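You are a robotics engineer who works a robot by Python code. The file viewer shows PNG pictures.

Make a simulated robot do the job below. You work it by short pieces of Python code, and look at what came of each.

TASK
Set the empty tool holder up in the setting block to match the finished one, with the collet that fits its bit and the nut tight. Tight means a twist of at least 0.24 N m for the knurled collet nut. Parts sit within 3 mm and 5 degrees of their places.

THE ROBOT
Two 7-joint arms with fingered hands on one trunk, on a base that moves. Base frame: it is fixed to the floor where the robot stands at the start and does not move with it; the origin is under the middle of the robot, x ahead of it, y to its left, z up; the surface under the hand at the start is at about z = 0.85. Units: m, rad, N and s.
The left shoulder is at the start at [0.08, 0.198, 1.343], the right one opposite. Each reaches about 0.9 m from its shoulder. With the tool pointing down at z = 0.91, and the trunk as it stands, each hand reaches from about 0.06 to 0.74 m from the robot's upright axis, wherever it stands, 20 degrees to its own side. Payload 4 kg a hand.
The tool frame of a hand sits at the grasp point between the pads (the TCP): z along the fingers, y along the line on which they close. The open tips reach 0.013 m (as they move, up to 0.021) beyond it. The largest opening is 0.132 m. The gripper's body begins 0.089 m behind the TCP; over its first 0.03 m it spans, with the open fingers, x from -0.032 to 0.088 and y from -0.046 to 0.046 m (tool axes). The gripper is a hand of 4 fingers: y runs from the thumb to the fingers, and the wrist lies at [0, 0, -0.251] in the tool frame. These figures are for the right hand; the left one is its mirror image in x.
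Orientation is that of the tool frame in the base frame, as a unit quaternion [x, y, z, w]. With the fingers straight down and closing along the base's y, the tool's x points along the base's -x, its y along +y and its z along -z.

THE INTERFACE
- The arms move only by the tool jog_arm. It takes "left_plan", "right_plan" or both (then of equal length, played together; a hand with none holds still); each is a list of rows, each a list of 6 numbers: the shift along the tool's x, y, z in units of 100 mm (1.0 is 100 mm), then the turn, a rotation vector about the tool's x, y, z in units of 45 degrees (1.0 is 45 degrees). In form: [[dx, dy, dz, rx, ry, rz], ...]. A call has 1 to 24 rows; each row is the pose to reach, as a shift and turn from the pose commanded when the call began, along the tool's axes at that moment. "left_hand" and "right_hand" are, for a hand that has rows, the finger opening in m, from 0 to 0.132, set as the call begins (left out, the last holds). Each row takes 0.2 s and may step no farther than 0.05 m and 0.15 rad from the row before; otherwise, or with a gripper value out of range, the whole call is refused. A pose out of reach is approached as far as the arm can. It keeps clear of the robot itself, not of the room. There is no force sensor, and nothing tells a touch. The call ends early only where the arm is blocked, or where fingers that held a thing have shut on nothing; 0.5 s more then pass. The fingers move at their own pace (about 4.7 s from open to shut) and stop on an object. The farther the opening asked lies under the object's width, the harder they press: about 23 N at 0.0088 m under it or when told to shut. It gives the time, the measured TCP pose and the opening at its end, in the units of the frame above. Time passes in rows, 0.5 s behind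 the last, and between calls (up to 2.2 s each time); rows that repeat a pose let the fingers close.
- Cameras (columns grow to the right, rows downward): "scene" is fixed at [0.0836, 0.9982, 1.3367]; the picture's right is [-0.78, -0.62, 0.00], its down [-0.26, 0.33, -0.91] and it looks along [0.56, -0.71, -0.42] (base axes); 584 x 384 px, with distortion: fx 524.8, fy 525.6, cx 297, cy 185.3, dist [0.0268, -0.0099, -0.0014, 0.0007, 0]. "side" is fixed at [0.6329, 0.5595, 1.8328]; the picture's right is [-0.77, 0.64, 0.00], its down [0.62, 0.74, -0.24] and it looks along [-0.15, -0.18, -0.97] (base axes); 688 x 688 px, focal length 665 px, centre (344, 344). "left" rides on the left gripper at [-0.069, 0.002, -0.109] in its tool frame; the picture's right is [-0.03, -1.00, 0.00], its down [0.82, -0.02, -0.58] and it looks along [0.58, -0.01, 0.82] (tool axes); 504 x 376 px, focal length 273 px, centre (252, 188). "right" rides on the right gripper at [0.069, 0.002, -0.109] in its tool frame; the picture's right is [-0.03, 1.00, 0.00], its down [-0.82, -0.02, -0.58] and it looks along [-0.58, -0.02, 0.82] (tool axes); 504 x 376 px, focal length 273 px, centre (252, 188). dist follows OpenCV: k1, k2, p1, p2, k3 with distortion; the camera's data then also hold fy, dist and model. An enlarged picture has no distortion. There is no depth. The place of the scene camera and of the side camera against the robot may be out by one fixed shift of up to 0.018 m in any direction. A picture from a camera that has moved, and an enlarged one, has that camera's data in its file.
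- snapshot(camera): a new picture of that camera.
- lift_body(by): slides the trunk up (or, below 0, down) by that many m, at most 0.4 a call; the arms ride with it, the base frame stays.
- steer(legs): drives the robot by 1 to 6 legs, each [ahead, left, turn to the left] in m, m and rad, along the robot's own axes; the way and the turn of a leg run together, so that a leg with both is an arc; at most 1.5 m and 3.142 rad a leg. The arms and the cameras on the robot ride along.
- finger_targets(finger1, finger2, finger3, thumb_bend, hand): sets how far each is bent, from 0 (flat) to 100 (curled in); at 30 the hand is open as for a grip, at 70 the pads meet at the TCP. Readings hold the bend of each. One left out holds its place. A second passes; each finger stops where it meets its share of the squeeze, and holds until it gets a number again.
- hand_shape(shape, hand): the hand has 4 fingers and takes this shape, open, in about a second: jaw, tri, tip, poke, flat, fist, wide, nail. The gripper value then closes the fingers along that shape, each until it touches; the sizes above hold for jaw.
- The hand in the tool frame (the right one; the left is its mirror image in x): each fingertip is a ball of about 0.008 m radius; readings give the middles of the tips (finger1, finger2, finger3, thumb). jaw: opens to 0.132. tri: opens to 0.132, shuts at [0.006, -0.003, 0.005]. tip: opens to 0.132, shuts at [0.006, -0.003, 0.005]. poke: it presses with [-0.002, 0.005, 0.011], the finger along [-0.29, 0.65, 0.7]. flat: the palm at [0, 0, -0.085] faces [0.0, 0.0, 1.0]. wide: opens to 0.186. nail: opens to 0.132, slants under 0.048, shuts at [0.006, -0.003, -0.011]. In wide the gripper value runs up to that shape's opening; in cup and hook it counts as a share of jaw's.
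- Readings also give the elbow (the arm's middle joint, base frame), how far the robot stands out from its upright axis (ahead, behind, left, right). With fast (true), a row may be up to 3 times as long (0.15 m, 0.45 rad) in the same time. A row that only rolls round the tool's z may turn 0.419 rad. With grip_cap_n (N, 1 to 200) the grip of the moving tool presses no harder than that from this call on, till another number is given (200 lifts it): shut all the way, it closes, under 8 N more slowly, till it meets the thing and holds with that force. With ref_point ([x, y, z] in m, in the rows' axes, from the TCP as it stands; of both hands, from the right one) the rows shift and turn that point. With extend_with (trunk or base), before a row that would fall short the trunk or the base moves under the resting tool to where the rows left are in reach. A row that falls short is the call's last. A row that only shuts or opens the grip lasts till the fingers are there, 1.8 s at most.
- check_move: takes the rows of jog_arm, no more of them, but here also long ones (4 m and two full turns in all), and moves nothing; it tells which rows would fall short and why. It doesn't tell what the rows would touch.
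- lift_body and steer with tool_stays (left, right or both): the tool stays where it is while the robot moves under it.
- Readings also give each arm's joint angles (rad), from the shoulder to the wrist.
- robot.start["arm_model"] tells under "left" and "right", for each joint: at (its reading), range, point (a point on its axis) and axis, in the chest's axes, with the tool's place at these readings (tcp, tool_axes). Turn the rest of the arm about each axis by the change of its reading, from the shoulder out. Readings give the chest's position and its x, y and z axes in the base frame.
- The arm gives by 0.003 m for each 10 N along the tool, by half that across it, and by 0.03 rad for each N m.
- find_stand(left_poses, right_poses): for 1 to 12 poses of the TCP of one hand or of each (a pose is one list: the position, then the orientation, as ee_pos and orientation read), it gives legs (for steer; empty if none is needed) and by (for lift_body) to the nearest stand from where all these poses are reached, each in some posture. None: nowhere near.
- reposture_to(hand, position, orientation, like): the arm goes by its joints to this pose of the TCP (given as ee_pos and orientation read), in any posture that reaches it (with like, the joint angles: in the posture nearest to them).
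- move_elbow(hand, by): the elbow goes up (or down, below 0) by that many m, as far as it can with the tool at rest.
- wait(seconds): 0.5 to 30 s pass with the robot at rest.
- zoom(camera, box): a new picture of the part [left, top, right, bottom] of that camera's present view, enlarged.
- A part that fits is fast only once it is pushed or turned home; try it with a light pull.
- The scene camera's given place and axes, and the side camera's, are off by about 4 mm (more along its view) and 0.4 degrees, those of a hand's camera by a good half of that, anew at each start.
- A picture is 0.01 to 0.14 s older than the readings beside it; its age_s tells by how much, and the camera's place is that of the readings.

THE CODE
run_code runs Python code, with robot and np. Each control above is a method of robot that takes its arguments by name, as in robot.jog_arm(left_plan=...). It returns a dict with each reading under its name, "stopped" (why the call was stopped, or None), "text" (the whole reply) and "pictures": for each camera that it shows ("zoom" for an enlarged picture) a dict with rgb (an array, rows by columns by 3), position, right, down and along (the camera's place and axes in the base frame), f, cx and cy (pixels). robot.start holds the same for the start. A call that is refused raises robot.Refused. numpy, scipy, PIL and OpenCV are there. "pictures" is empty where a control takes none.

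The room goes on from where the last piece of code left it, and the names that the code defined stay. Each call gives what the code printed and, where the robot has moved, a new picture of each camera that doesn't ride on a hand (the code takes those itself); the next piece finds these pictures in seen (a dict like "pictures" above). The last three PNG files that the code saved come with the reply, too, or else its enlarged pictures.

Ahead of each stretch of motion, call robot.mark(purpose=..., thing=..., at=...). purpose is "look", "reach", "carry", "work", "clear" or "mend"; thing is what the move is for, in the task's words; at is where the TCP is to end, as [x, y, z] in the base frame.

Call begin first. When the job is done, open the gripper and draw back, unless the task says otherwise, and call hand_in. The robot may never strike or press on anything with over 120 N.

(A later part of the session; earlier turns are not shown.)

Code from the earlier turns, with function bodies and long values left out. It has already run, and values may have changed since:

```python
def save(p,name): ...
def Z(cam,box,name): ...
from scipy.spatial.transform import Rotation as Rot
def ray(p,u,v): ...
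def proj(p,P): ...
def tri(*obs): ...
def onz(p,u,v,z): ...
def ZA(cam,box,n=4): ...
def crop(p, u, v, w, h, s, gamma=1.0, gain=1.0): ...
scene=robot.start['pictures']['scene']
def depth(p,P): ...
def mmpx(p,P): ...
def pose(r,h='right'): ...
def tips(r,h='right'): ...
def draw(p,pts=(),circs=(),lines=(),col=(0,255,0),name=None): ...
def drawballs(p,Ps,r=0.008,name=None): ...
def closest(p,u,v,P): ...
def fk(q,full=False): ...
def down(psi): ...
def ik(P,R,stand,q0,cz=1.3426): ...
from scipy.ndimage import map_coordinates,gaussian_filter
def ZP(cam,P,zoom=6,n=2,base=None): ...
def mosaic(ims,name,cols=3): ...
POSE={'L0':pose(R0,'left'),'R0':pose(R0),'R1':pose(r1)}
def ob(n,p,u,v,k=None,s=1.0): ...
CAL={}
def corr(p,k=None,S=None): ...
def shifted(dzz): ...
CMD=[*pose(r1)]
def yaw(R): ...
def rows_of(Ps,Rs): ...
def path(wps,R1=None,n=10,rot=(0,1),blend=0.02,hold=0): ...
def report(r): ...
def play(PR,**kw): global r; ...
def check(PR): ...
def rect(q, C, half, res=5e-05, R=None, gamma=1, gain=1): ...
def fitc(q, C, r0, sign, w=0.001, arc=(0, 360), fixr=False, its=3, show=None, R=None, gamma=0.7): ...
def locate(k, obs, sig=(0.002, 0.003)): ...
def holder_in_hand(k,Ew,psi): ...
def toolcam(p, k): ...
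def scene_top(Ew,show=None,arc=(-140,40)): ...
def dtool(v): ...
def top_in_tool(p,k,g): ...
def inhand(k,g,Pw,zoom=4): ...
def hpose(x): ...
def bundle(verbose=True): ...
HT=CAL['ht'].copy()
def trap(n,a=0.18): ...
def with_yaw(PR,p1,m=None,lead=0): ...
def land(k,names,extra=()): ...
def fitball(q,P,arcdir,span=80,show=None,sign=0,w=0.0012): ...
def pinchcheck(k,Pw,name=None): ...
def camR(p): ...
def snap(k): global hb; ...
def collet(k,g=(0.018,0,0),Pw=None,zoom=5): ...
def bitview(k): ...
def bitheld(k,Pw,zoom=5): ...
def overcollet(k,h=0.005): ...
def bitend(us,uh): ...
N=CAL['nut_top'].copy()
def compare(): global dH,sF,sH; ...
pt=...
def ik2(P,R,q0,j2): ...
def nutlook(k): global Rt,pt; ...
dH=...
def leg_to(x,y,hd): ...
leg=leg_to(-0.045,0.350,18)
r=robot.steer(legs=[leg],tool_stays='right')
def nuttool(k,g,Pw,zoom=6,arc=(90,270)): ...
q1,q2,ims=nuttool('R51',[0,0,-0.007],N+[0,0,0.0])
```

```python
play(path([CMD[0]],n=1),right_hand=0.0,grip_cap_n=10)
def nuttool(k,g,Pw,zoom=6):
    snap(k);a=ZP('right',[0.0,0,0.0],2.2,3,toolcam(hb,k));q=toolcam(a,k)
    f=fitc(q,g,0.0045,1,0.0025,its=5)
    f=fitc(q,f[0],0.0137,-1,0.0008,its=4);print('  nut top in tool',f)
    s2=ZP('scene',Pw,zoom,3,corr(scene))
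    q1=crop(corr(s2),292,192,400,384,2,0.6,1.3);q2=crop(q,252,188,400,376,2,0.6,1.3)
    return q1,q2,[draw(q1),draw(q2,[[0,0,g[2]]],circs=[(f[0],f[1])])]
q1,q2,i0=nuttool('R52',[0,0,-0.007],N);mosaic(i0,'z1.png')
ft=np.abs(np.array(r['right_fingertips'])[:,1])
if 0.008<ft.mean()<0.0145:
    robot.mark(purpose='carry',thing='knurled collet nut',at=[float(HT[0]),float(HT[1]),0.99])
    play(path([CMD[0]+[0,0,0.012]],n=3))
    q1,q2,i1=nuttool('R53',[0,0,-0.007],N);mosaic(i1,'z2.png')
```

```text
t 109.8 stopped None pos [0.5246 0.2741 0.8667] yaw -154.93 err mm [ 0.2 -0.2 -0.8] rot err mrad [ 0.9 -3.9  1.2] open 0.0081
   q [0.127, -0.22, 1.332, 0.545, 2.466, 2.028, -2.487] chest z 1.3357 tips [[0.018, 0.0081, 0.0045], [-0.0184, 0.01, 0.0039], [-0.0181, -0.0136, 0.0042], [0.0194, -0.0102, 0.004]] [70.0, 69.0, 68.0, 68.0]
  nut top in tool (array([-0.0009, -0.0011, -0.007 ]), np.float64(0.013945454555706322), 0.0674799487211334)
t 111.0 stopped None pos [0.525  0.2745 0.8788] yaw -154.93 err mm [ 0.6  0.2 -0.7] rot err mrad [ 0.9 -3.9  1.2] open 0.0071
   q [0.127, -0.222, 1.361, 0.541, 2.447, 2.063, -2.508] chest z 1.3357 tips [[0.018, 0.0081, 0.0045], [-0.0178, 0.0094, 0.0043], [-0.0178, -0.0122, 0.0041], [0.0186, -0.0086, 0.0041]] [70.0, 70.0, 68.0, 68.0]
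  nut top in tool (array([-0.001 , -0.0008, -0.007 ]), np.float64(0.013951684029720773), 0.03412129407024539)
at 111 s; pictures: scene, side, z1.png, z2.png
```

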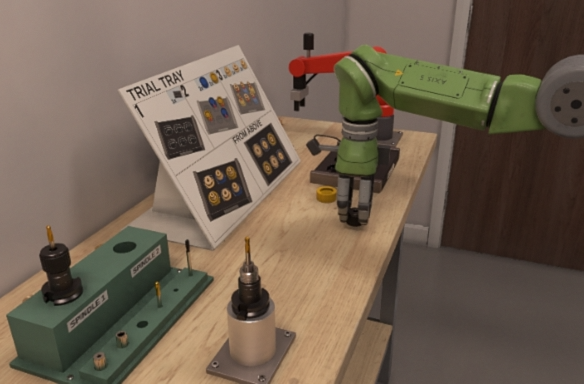

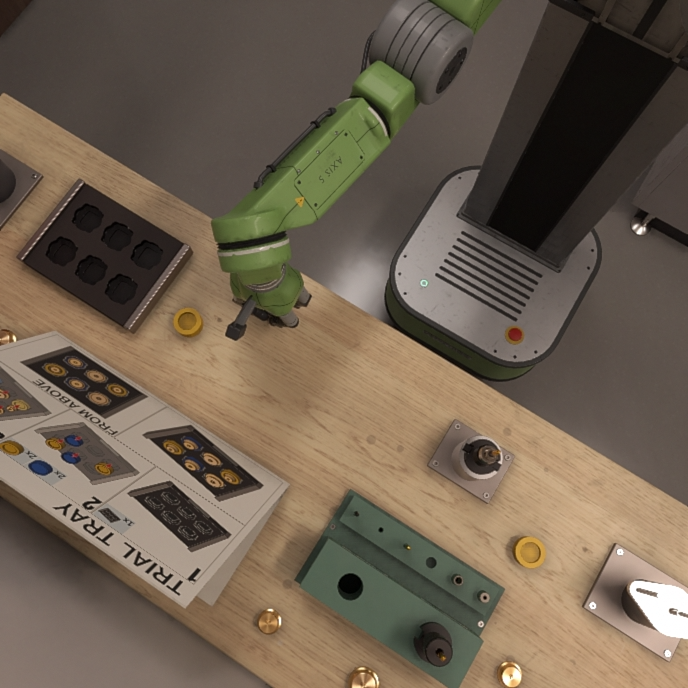

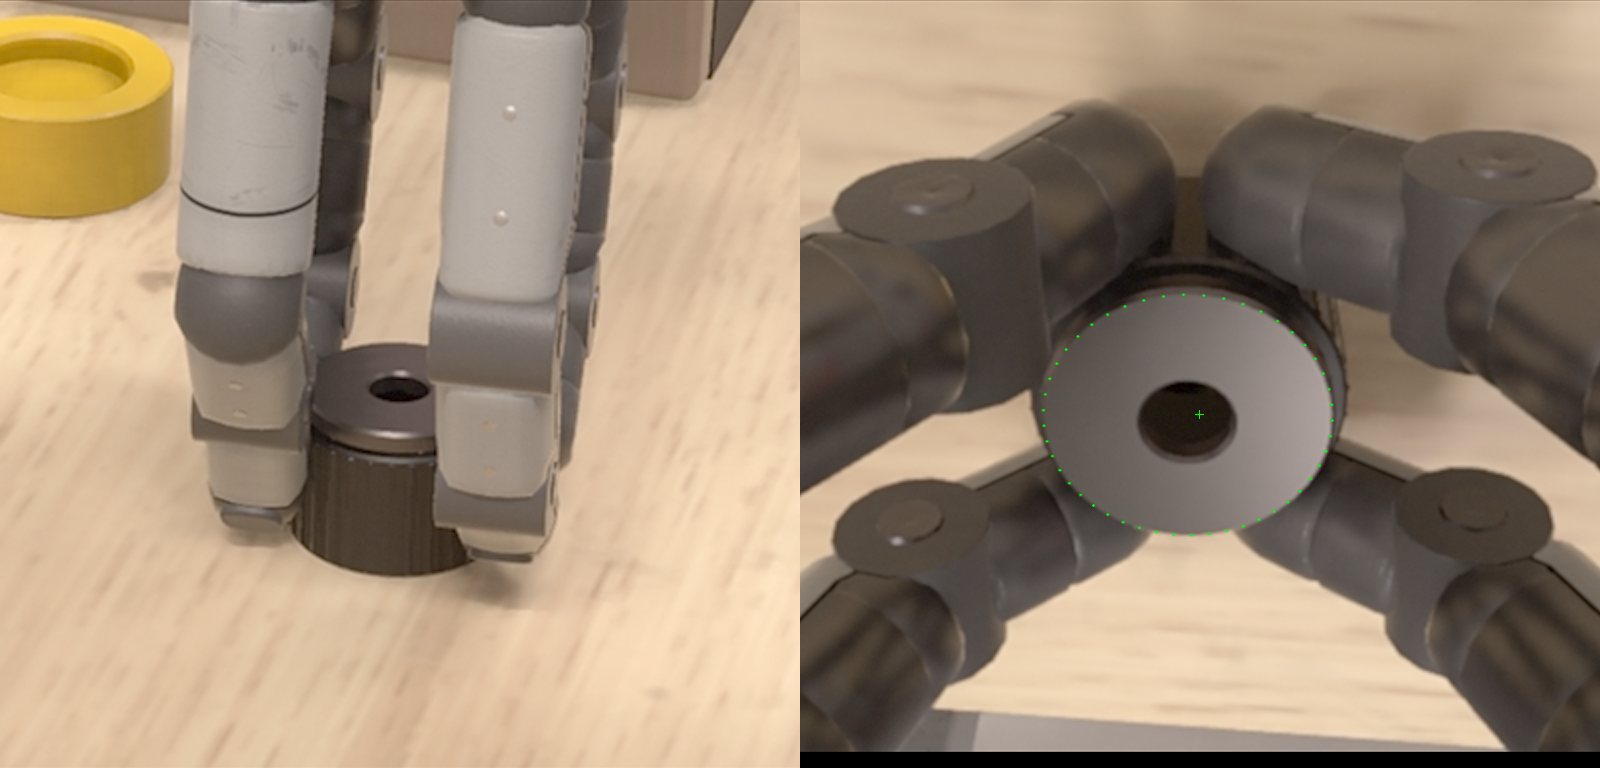

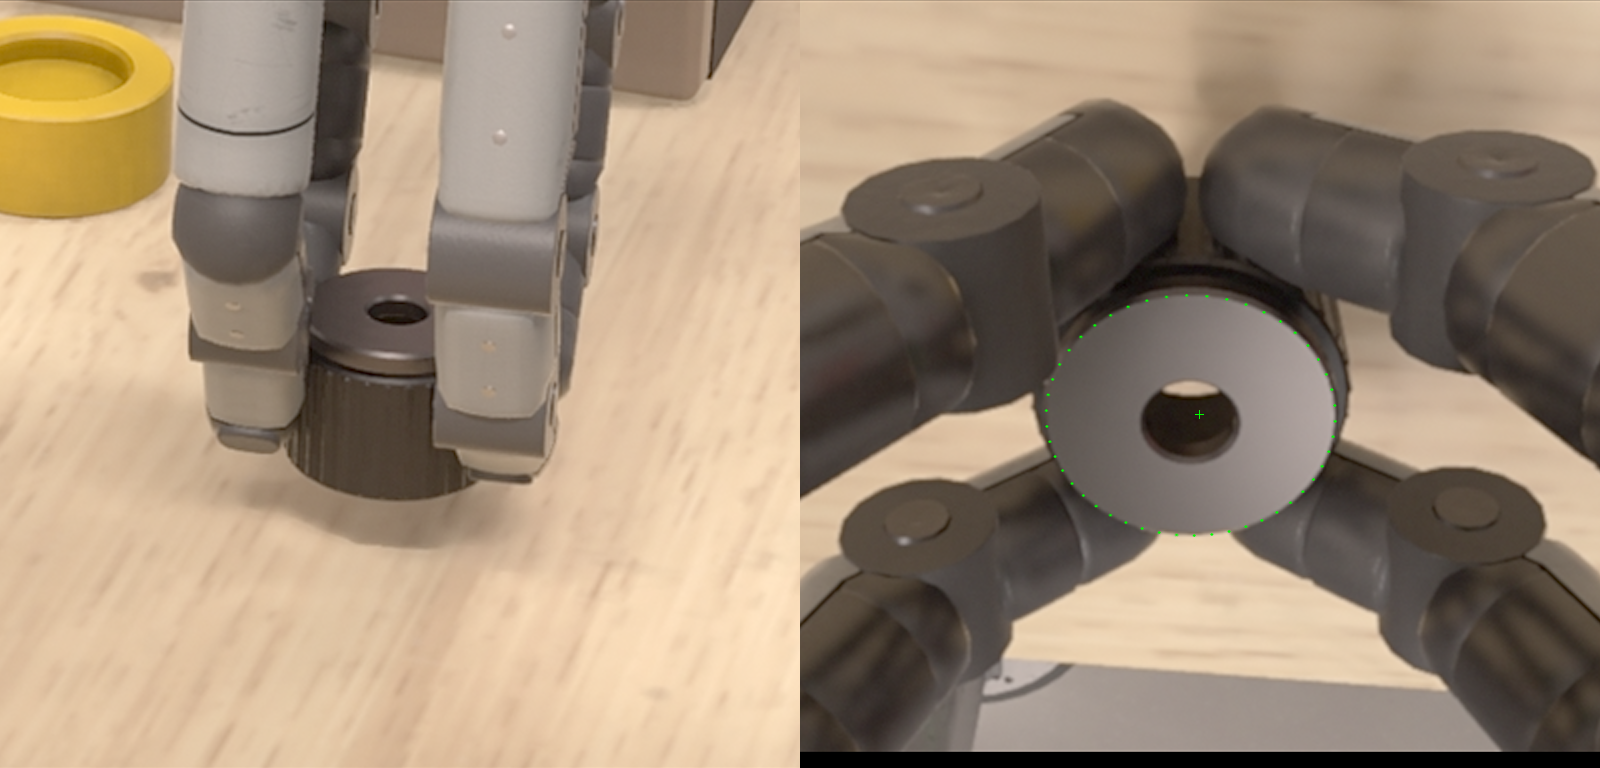

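```python
G=HT-down(240).apply([-0.0008,-0.0008,0]);G[2]=1.045
PR=path([CMD[0]+[0.005,0.005,0.05],[0.50,0.50,1.045],G+[0.003,-0.008,0.014],G],down(240),n=22,blend=0.05,rot=(0.1,0.9))
txt=robot.check_move(right_plan=rows_of(*PR))['text'];print(txt)
if 'every row is in reach' in txt:
    play(PR)
    q1,q2,i1=nuttool('R54',[0,0,-0.007],HT+[0,0,0.04],4.5)
    P,R=POSE['R54']
    mosaic([draw(q1,lines=[(HT,HT+[0,0,0.08])]),crop(hb,252,188,400,376,2,0.7)['rgb']],'z1.png')
```

```text
every row is in reach
right fingertips at the last pose, as now bent (base frame): [[0.467, 0.64, 1.04], [0.449, 0.608, 1.04], [0.431, 0.619, 1.04], [0.452, 0.649, 1.04]]
t 115.9 stopped None pos [0.4505 0.6293 1.0445] yaw -120.41 err mm [-0.8  1.8 -0.5] rot err mrad [ 3.  -5.2 -7.2] open 0.0081
   q [-0.569, 0.607, 1.042, 0.204, 2.269, 2.342, -2.594] chest z 1.3344 tips [[0.018, 0.0081, 0.0045], [-0.0178, 0.0094, 0.0043], [-0.0185, -0.0116, 0.0032], [0.0186, -0.0086, 0.0041]] [70.0, 70.0, 69.0, 68.0]
  nut top in tool (array([-0.0012, -0.0006, -0.007 ]), np.float64(0.013902830887170347), 0.05061883649104537)
at 116 s; pictures: scene, side, z1.png
```

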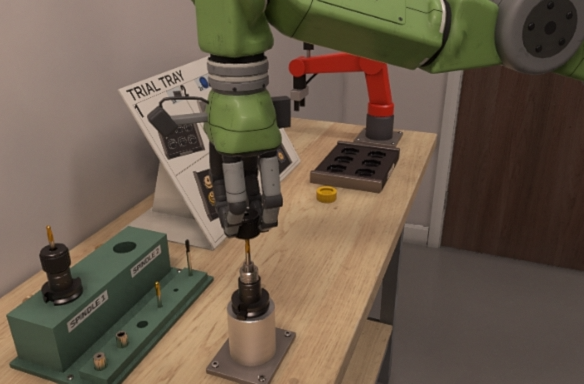

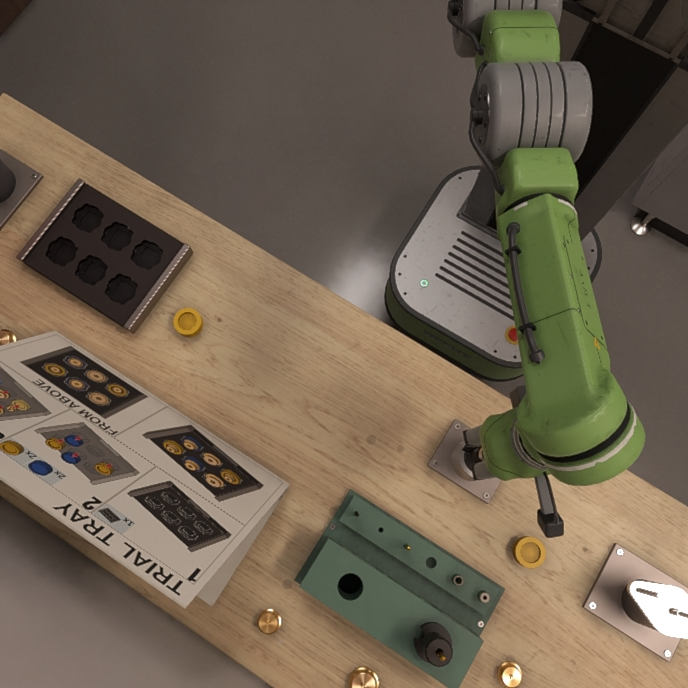

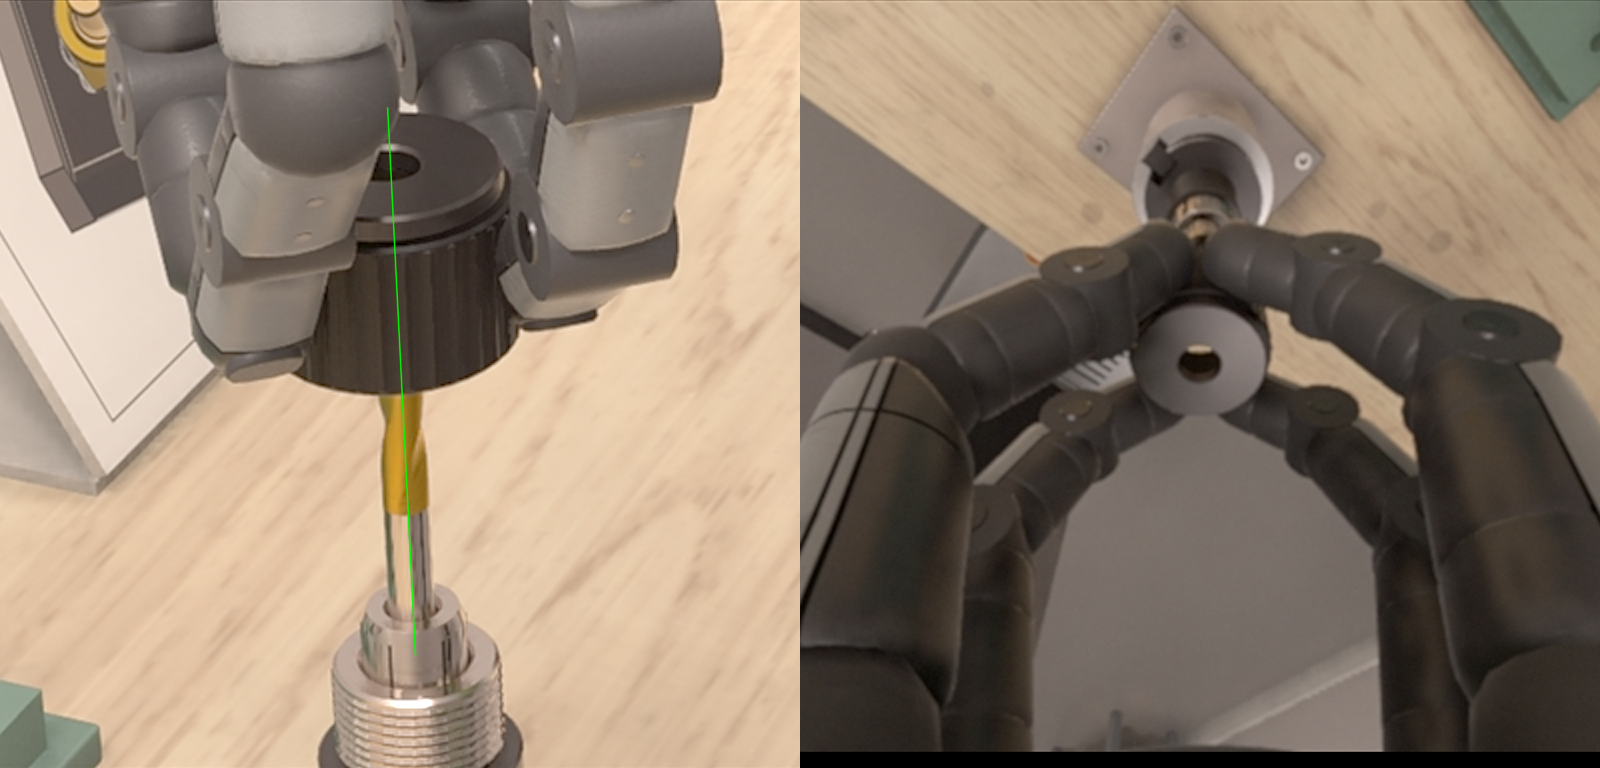

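```python
CAL['scr4']=CAL['scr1']+CAL['scr2']-CAL['scr3']
k='R54'
pt,Rt,ims=land(k,[('scr1',0.0022,0),('scr2',0.0022,0),('scr3',0.0022,0)])
mosaic(ims,'z2.png')
print('tcp-cmd',pt-CMD[0],'nut top - axis',pt+Rt.apply([-0.0012,-0.0006,-0.007])-HT)
qh=corr(hb,k);t=tri((q1,386,163),(qh,*proj(qh,pt+Rt.apply([-0.0012,-0.0006,-0.007]))));print(t[0]-HT,t[1],Rt.inv().apply(t[0]-pt))
draw(q1,circs=[(t[0],0.0139),(t[0],0.0049),(t[0]+[0,0,-0.023],0.016)],name='z1.png')
u,v=proj(corr(dH),HT);qd=crop(corr(dH),u,v,300,300,2.5,0.7);print('bit tip',onz(qd,498,345,1.02)-HT)
```

```text
scr1 [-0.87 -2.88  0.  ] r 1.85 fit 0.44
   scr2 [0.07 0.76 0.  ] r 2.30 fit 0.00
   scr3 [0.1  0.74 0.  ] r 2.29 fit 0.00
pose error mm/mrad [-0.06 -0.61  0.08 -0.69  0.09 -0.08] res [ 0.1  0.1 -0.   0. ]
tcp-cmd [0.0003 0.0024 0.0016] nut top - axis [0.0002 0.0019 0.0739]
[-0.0003  0.0011  0.0727] [0.13, 0.13] [-0.0021 -0.0006 -0.0058]
bit tip [-0.0003  0.0011  0.0403]
at 116 s; pictures: z2.png, z1.png
```

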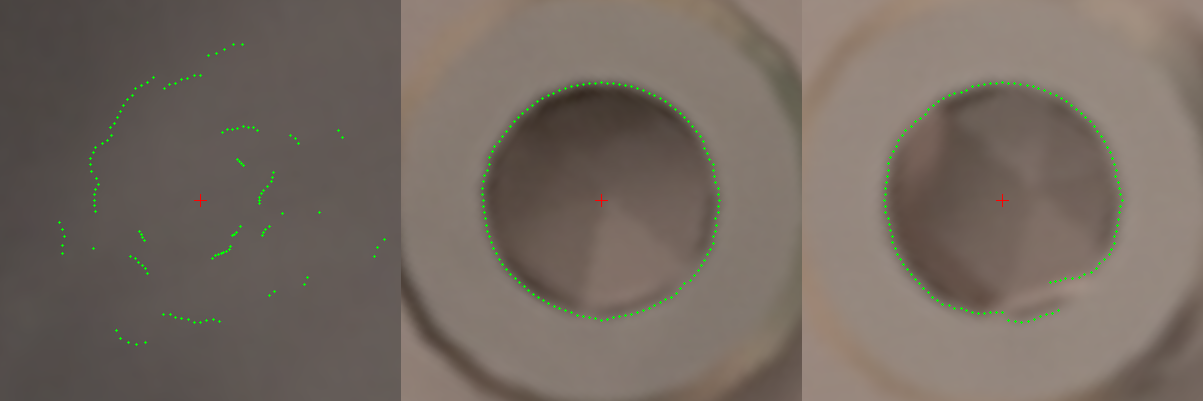

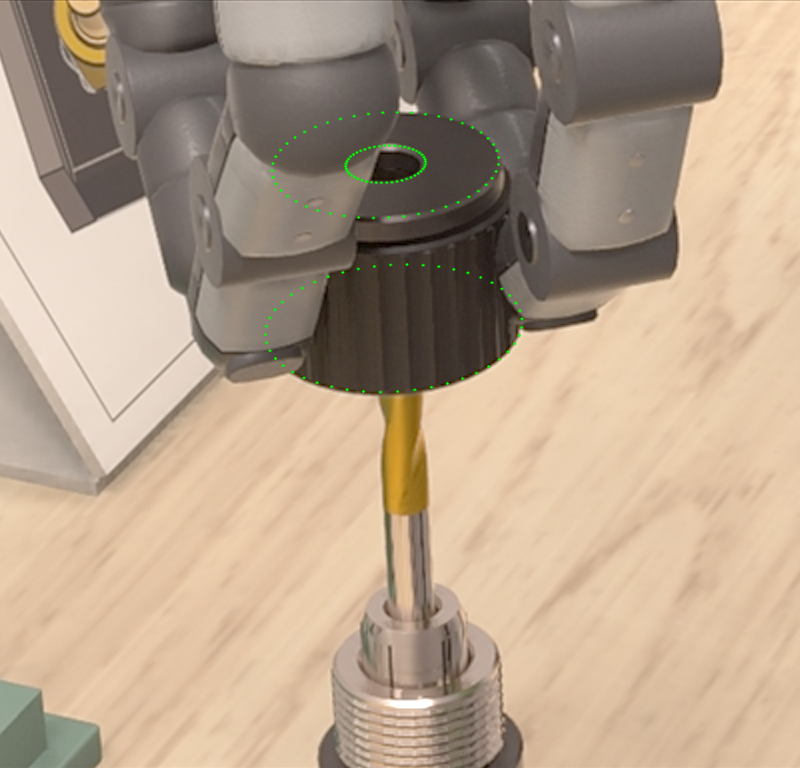

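```python
play(path([CMD[0]+[0.0001,-0.0006,-0.0455]],n=9))
k='R55'
q1,q2,i1=nuttool(k,[0,0,-0.007],HT+[0,0,0.01],6)
pt,Rt,ims=land(k,[('scr2',0.0022,0),('scr3',0.0022,0)])
NT=pt+Rt.apply([-0.0021,-0.0006,-0.0058]);print('tcp-cmd',pt-CMD[0],'nut top - axis',NT-HT)
mosaic([draw(q1,circs=[(NT,0.0139),(NT+[0,0,-0.023],0.016)],lines=[(HT,HT+[0,0,0.05])]),i1[1]],'z1.png')
```

```text
t 118.2 stopped None pos [0.4502 0.6276 1.    ] yaw -119.74 err mm [-1.2  0.7  0.5] rot err mrad [ 1.  -1.7  4.5] open 0.0076
   q [-0.565, 0.553, 0.967, 0.274, 2.334, 2.244, -2.538] chest z 1.3344 tips [[0.018, 0.0081, 0.0045], [-0.0181, 0.0099, 0.0045], [-0.0185, -0.0116, 0.0032], [0.0186, -0.0086, 0.0041]] [70.0, 70.0, 69.0, 68.0]
  nut top in tool (array([-0.0011, -0.0005, -0.007 ]), np.float64(0.013905307932521498), 0.05005080764866956)
   scr2 [-1.54 -0.28  0.  ] r 3.09 fit 0.24
   scr3 [-1.31  0.62  0.  ] r 2.29 fit 0.04
pose error mm/mrad [ 1.03 -0.57 -0.26 -0.54 -0.98 -0.03] res [ 0.2 -0. ]
tcp-cmd [0.0004 0.0015 0.002 ] nut top - axis [-0.     -0.0003  0.0275]
at 118 s; pictures: scene, side, z1.png
```

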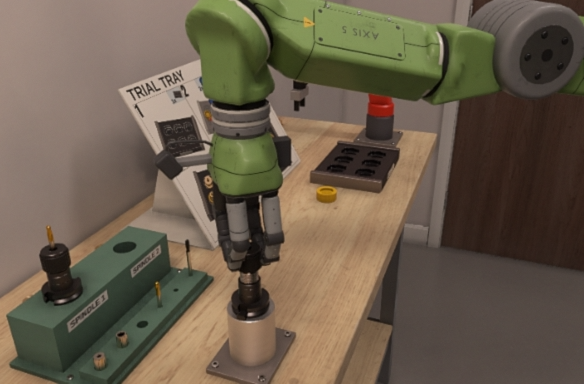

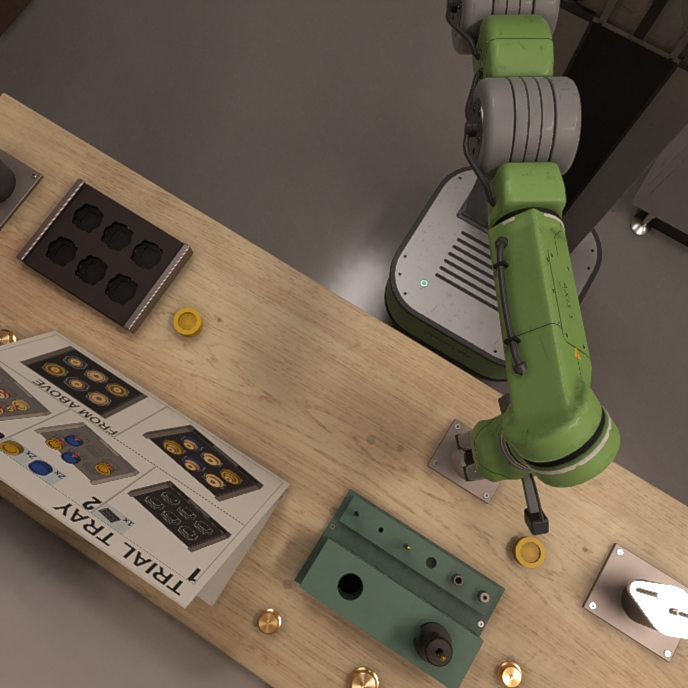

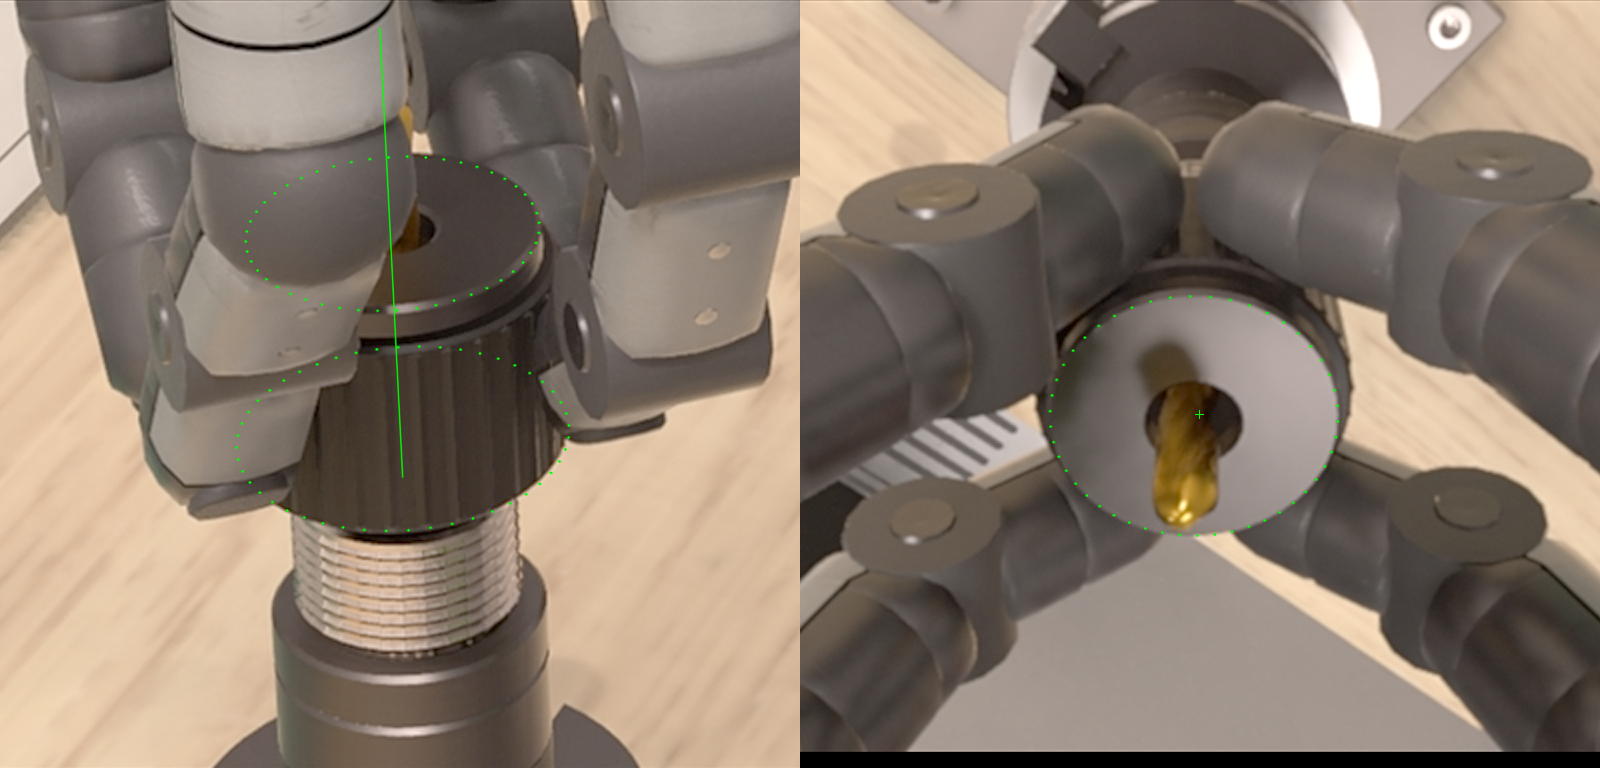

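```python
def nutz(q,guess,w=0.006):
    g=gaussian_filter(np.asarray(q['rgb'],float).mean(2),1.0);th=np.radians(np.linspace(120,150,31));zs=np.linspace(guess-w,guess+w,241)
    P=HT+np.stack([0.016*np.cos(th)[None]+0*zs[:,None],0.016*np.sin(th)[None]+0*zs[:,None],zs[:,None]-0.023+0*th[None]],2)
    uv=proj(q,P.reshape(-1,3));I=map_coordinates(g,[uv[:,1],uv[:,0]],order=1).reshape(len(zs),-1).mean(1)
    return zs[np.argmin(np.gradient(I))]
def nutstate(k,guess,name='z1.png'):
    global pt,Rt,q1,q2
    q1,q2,i1=nuttool(k,[0,0,-0.007],HT+[0,0,0.005],6)
    z=nutz(q1,guess);print('  nut top over holder top (by its lower edge) %.2f mm'%(z*1000))
    im=[draw(q1,circs=[(HT+[0,0,z],0.0139),(HT+[0,0,z-0.023],0.016)]),i1[1]]
    if name:mosaic(im,name)
    return z
print(nutz(q1,0.0275))
play(path([CMD[0]+[0,0.0001,-0.009]],n=5))
z=nutstate('R56',0.0185)
```

```text
0.02615
t 119.7 stopped None pos [0.451  0.6279 0.991 ] yaw -119.74 err mm [-0.4  0.9  0.5] rot err mrad [ 1.  -1.7  4.5] open 0.0075
   q [-0.567, 0.552, 0.939, 0.288, 2.349, 2.218, -2.52] chest z 1.3345 tips [[0.0181, 0.0078, 0.0042], [-0.0181, 0.0099, 0.0045], [-0.0185, -0.0116, 0.0032], [0.0186, -0.0086, 0.0041]] [70.0, 69.0, 69.0, 68.0]
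  nut top in tool (array([-0.0011, -0.0003, -0.007 ]), np.float64(0.01392263721450556), 0.06763289977940179)
  nut top over holder top (by its lower edge) 17.50 mm
at 120 s; pictures: scene, side, z1.png
```

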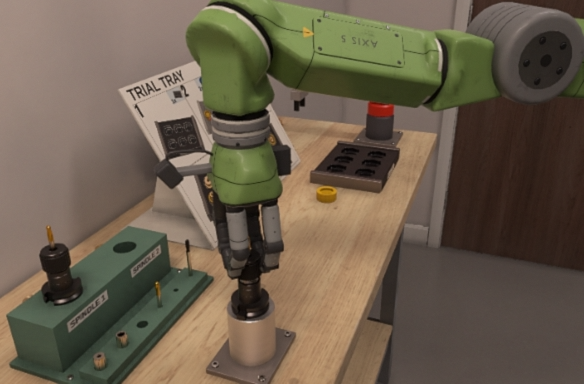

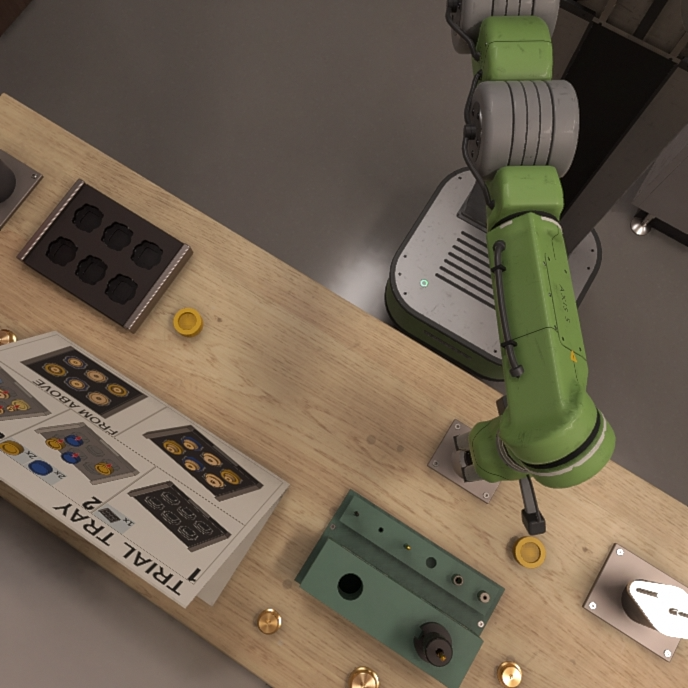

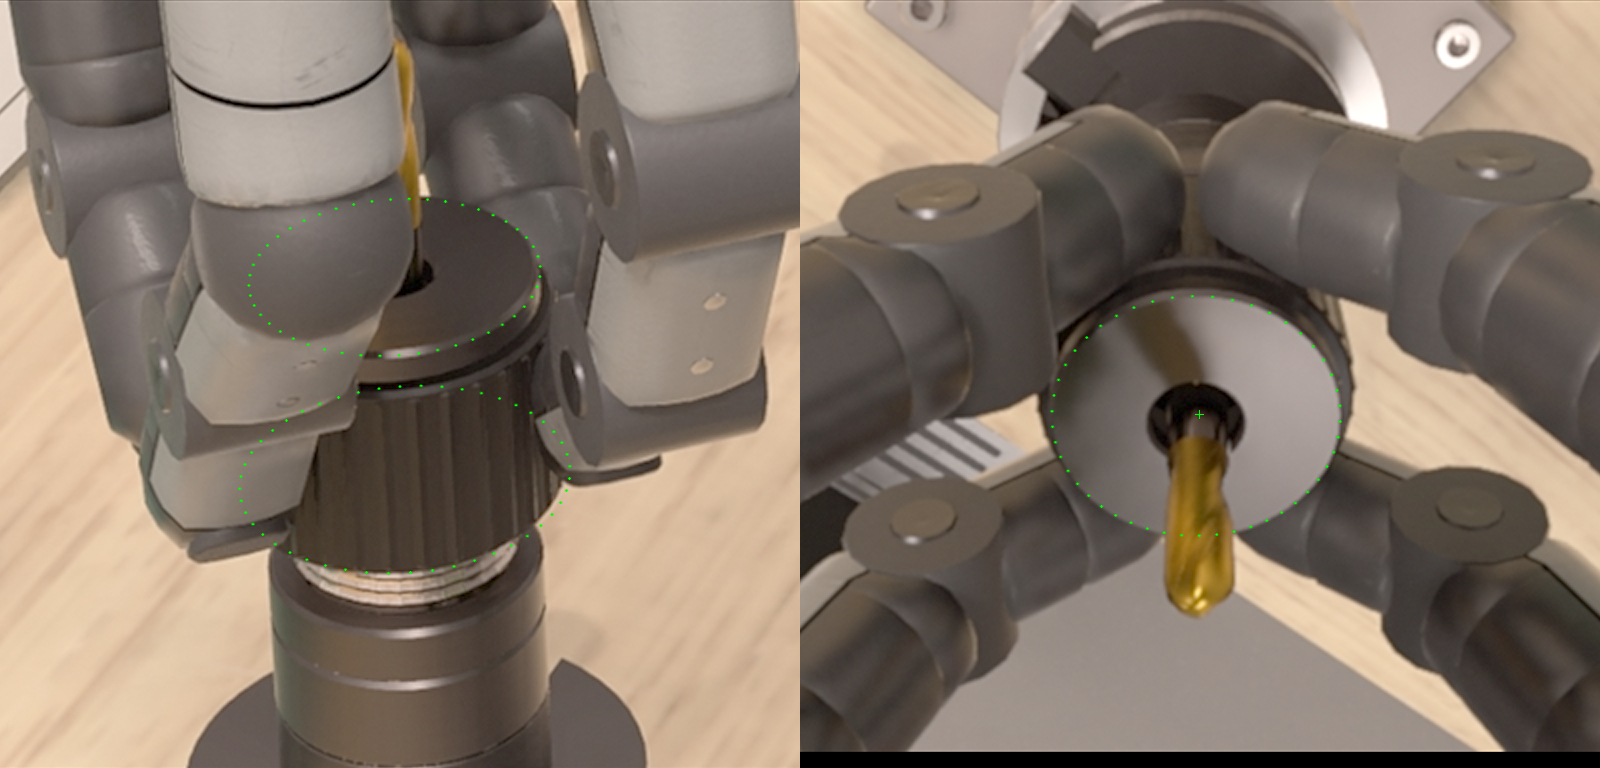

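```python
play(path([CMD[0]+[0,0,-0.0055]],n=4))
z=nutstate('R57',0.0145)
print([l for l in r['text'].split('\n') if 'turn' in l])
```

```text
t 121.2 stopped None pos [0.4509 0.6286 0.9882] yaw -119.74 err mm [-0.5  1.6  3.2] rot err mrad [ 4.  -6.9  4.5] open 0.0077
   q [-0.567, 0.545, 0.937, 0.297, 2.354, 2.211, -2.515] chest z 1.3349 tips [[0.0183, 0.0079, 0.0036], [-0.0181, 0.0099, 0.0045], [-0.0185, -0.0116, 0.0032], [0.0186, -0.0086, 0.0041]] [70.0, 69.0, 69.0, 68.0]
  nut top in tool (array([-0.0015, -0.0004, -0.007 ]), np.float64(0.013995176605255491), 0.05070841432276361)
  nut top over holder top (by its lower edge) 16.30 mm
["right joints allow a turn about the tool's z of: [5.76, -0.524]"]
at 121 s; pictures: scene, side, z1.png
```

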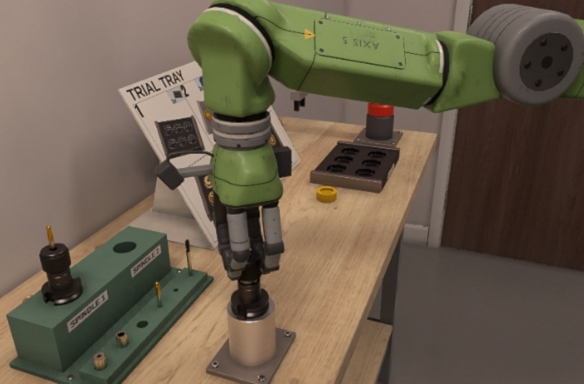

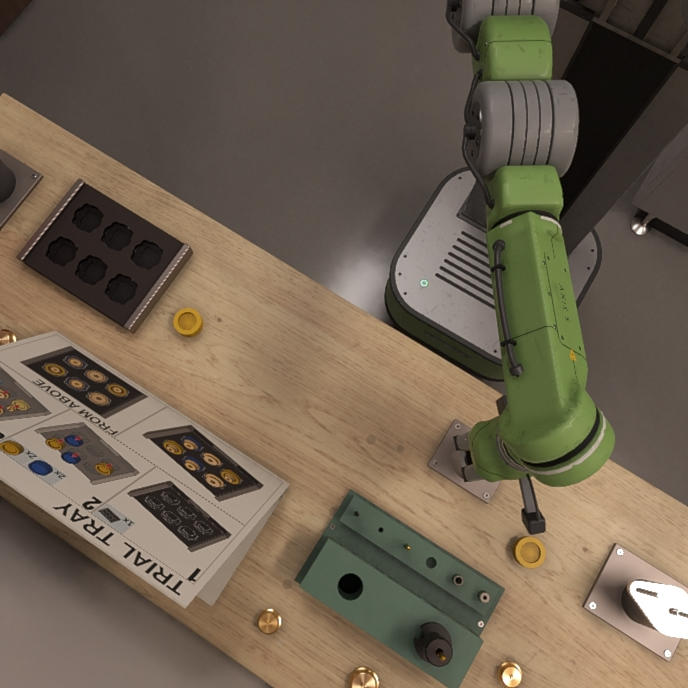

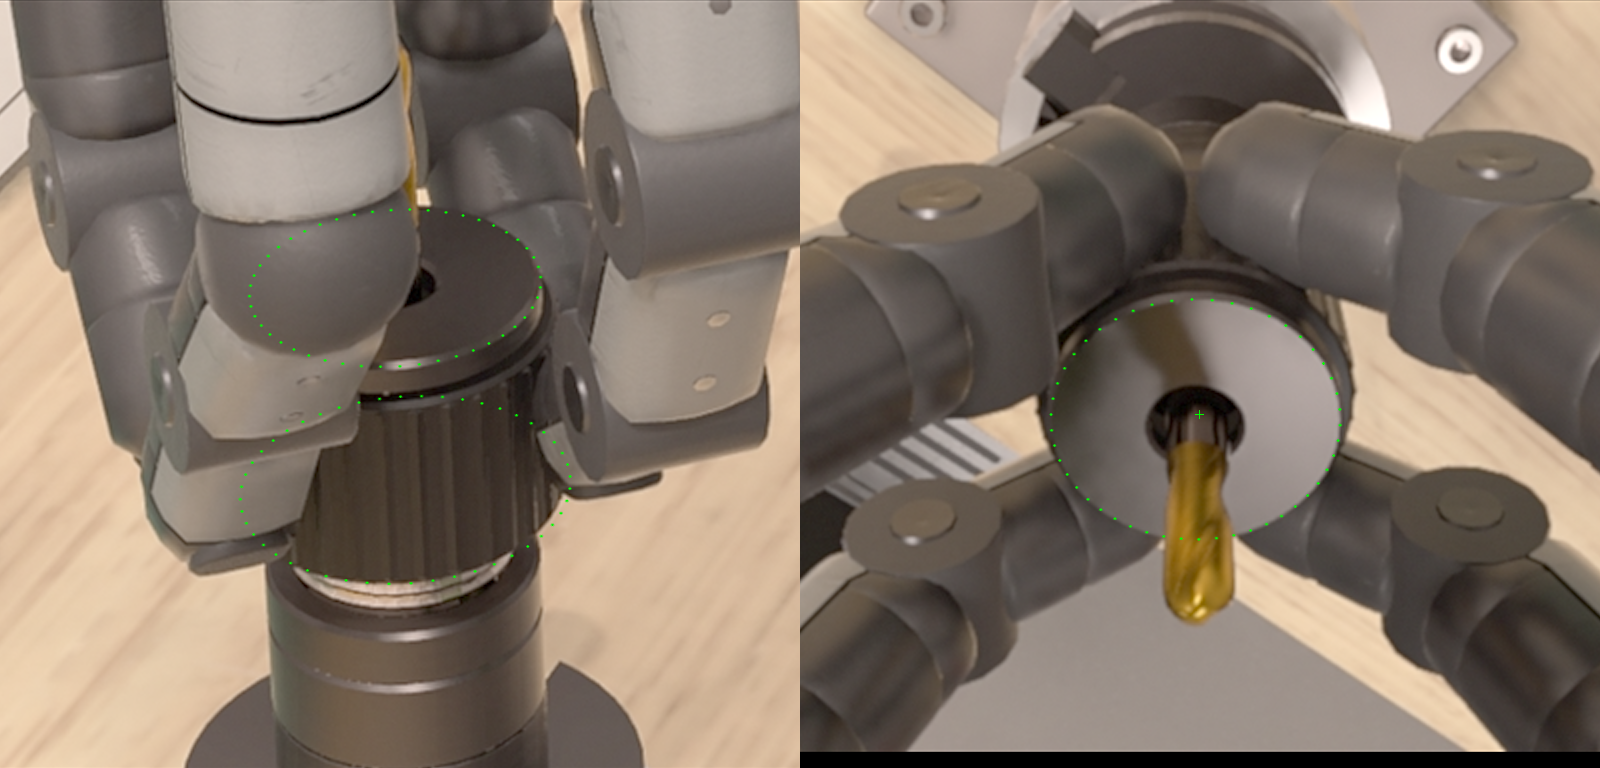

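```python
def turn_path(deg,dz=0.0,ecc=(0,0),step=0.3,shift=(0,0)):
    ang=np.radians(deg);n=2
    while np.abs(np.diff(np.r_[0,trap(n,min(0.5,1.5/n))]*ang)).max()>step:n+=1
    fs=trap(n,min(0.5,1.5/n));e=np.array([ecc[0],ecc[1],0]);c=CMD[0]+CMD[1].apply(e)
    Rs=[CMD[1]*Rot.from_rotvec([0,0,ang*f]) for f in fs]
    Ps=[c-R.apply(e)+np.array([shift[0],shift[1],dz])*f for R,f in zip(Rs,fs)]
    rows=[[float(x) for x in np.r_[CMD[1].inv().apply(P-CMD[0])/0.1,0,0,ang*f/(np.pi/4)]] for P,f in zip(Ps,fs)]
    return rows,Ps[-1],Rs[-1]
def turn(deg,dz=0.0,ecc=(0,0),step=0.3,shift=(0,0),lead=0,**kw):
    global r
    rows,P,R=turn_path(deg,dz,ecc,step,shift)
    r=robot.jog_arm(right_plan=[[0.0]*6]*lead+rows,**kw);CMD[0],CMD[1]=P,R;report(r)
    if r['stopped']:print(r['text'])
    print([l for l in r['text'].split('\n') if 'turn' in l or 'reach' in l])
robot.mark(purpose='work',thing='knurled collet nut',at=[float(HT[0]),float(HT[1]),0.985])
try:turn(120,0.001,(-0.001,-0.0005),0.25)
except robot.Refused as ex:
    print('refused:',ex);turn(120,0.001,(-0.001,-0.0005),0.148)
z=nutstate('R58',0.0155)
```

```text
t 123.7 stopped None pos [0.4503 0.6265 0.9882] yaw 120.10 err mm [-0.3  1.2  2.2] rot err mrad [ 0.7 -2.7  1.7] open 0.0078
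   q [-0.565, 0.579, 0.653, 0.677, 2.192, 2.449, -0.583] chest z 1.3348 tips [[0.0183, 0.0079, 0.0036], [-0.0181, 0.0099, 0.0045], [-0.0185, -0.0116, 0.0032], [0.0186, -0.0086, 0.0041]] [70.0, 70.0, 69.0, 68.0]
["right joints allow a turn about the tool's z of: [3.665, -2.618]"]
  nut top in tool (array([-0.0016, -0.0007, -0.007 ]), np.float64(0.01402489851336761), 0.017203997755579903)
  nut top over holder top (by its lower edge) 15.80 mm
at 124 s; pictures: scene, side, z1.png
```

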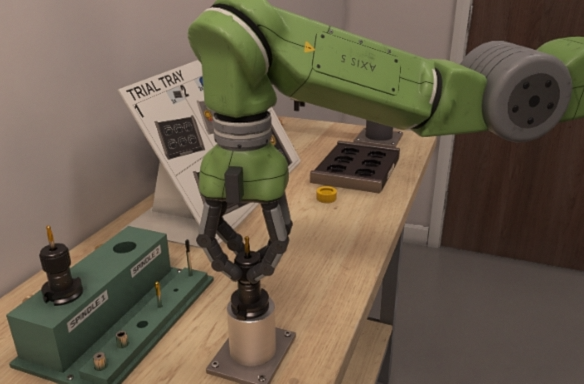

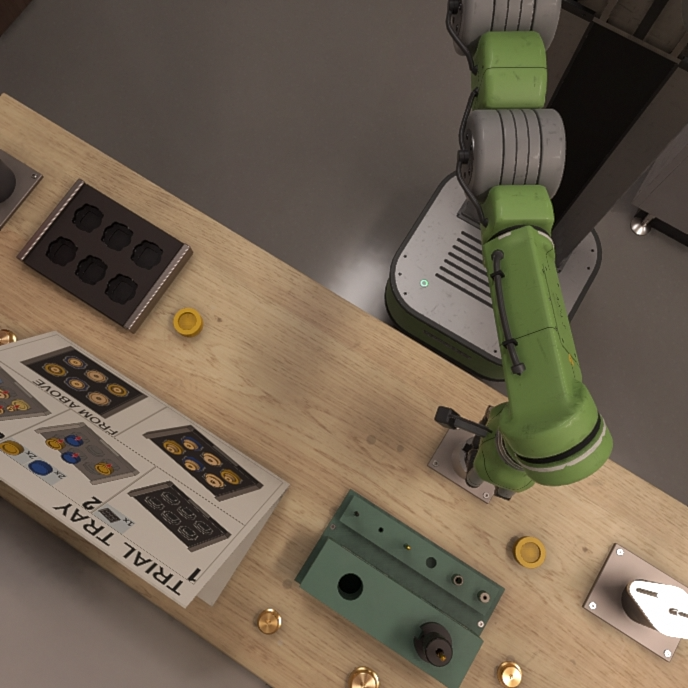

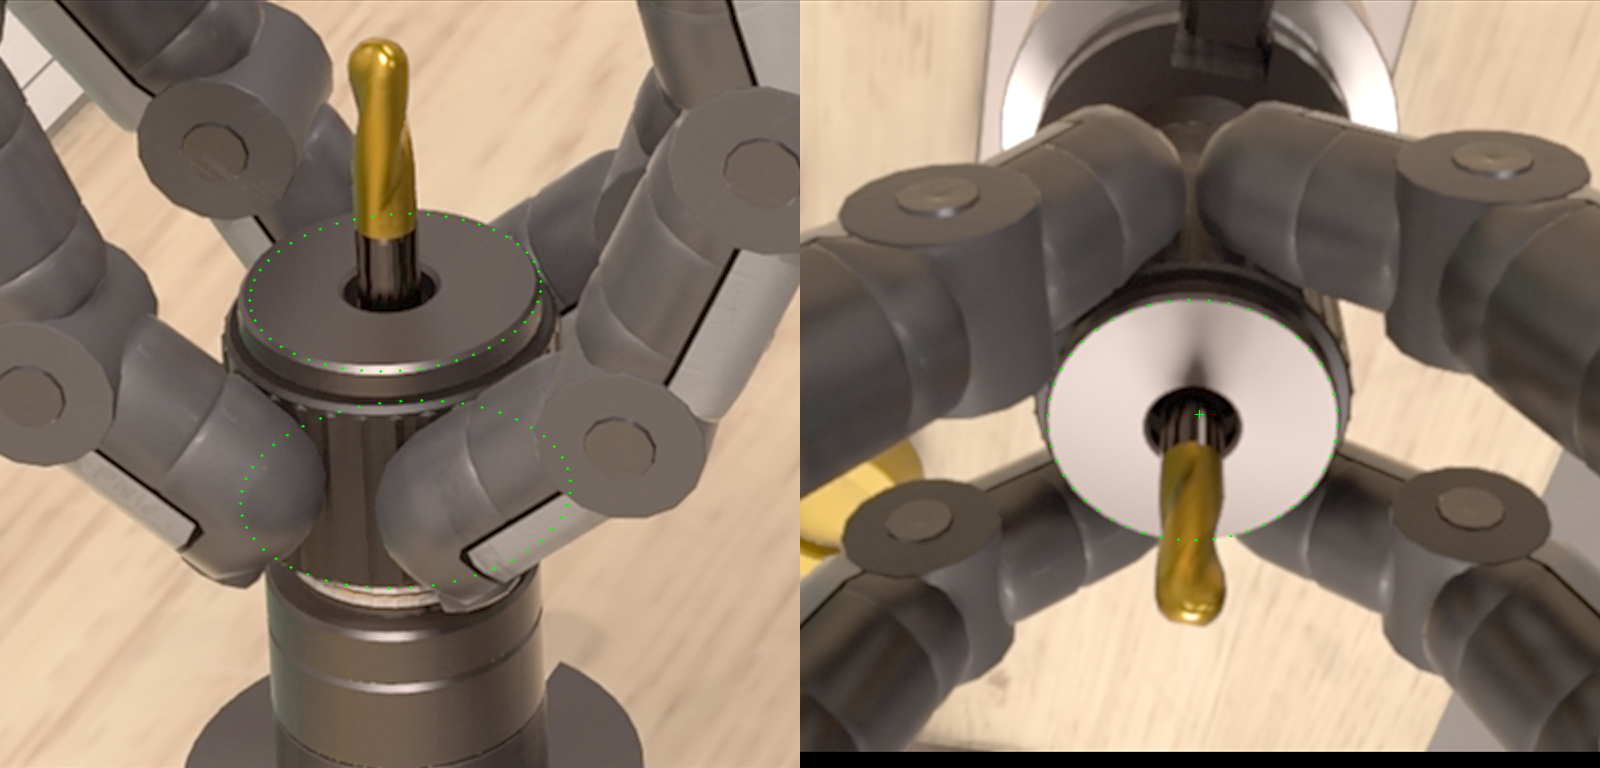

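```python
turn(185,0.0002,(-0.001,-0.0005),0.33)
z=nutstate('R59',0.015)
```

```text
t 126.6 stopped None pos [0.4507 0.6279 0.9854] yaw -65.09 err mm [ 0.2  0.4 -0.8] rot err mrad [-4.4  0.5 -1.6] open 0.0078
   q [-0.567, 0.794, 0.106, 1.114, 1.986, 2.704, 2.443] chest z 1.3364 tips [[0.0183, 0.0079, 0.0036], [-0.0181, 0.0099, 0.0045], [-0.0185, -0.0116, 0.0032], [0.017, -0.0093, 0.0042]] [70.0, 69.0, 69.0, 68.0]
["right joints allow a turn about the tool's z of: [0.524, -5.76]"]
  nut top in tool (array([-0.0011, -0.0004, -0.007 ]), np.float64(0.01414575560699163), 0.14846982140377663)
  nut top over holder top (by its lower edge) 11.00 mm
at 127 s; pictures: scene, side, z1.png
```

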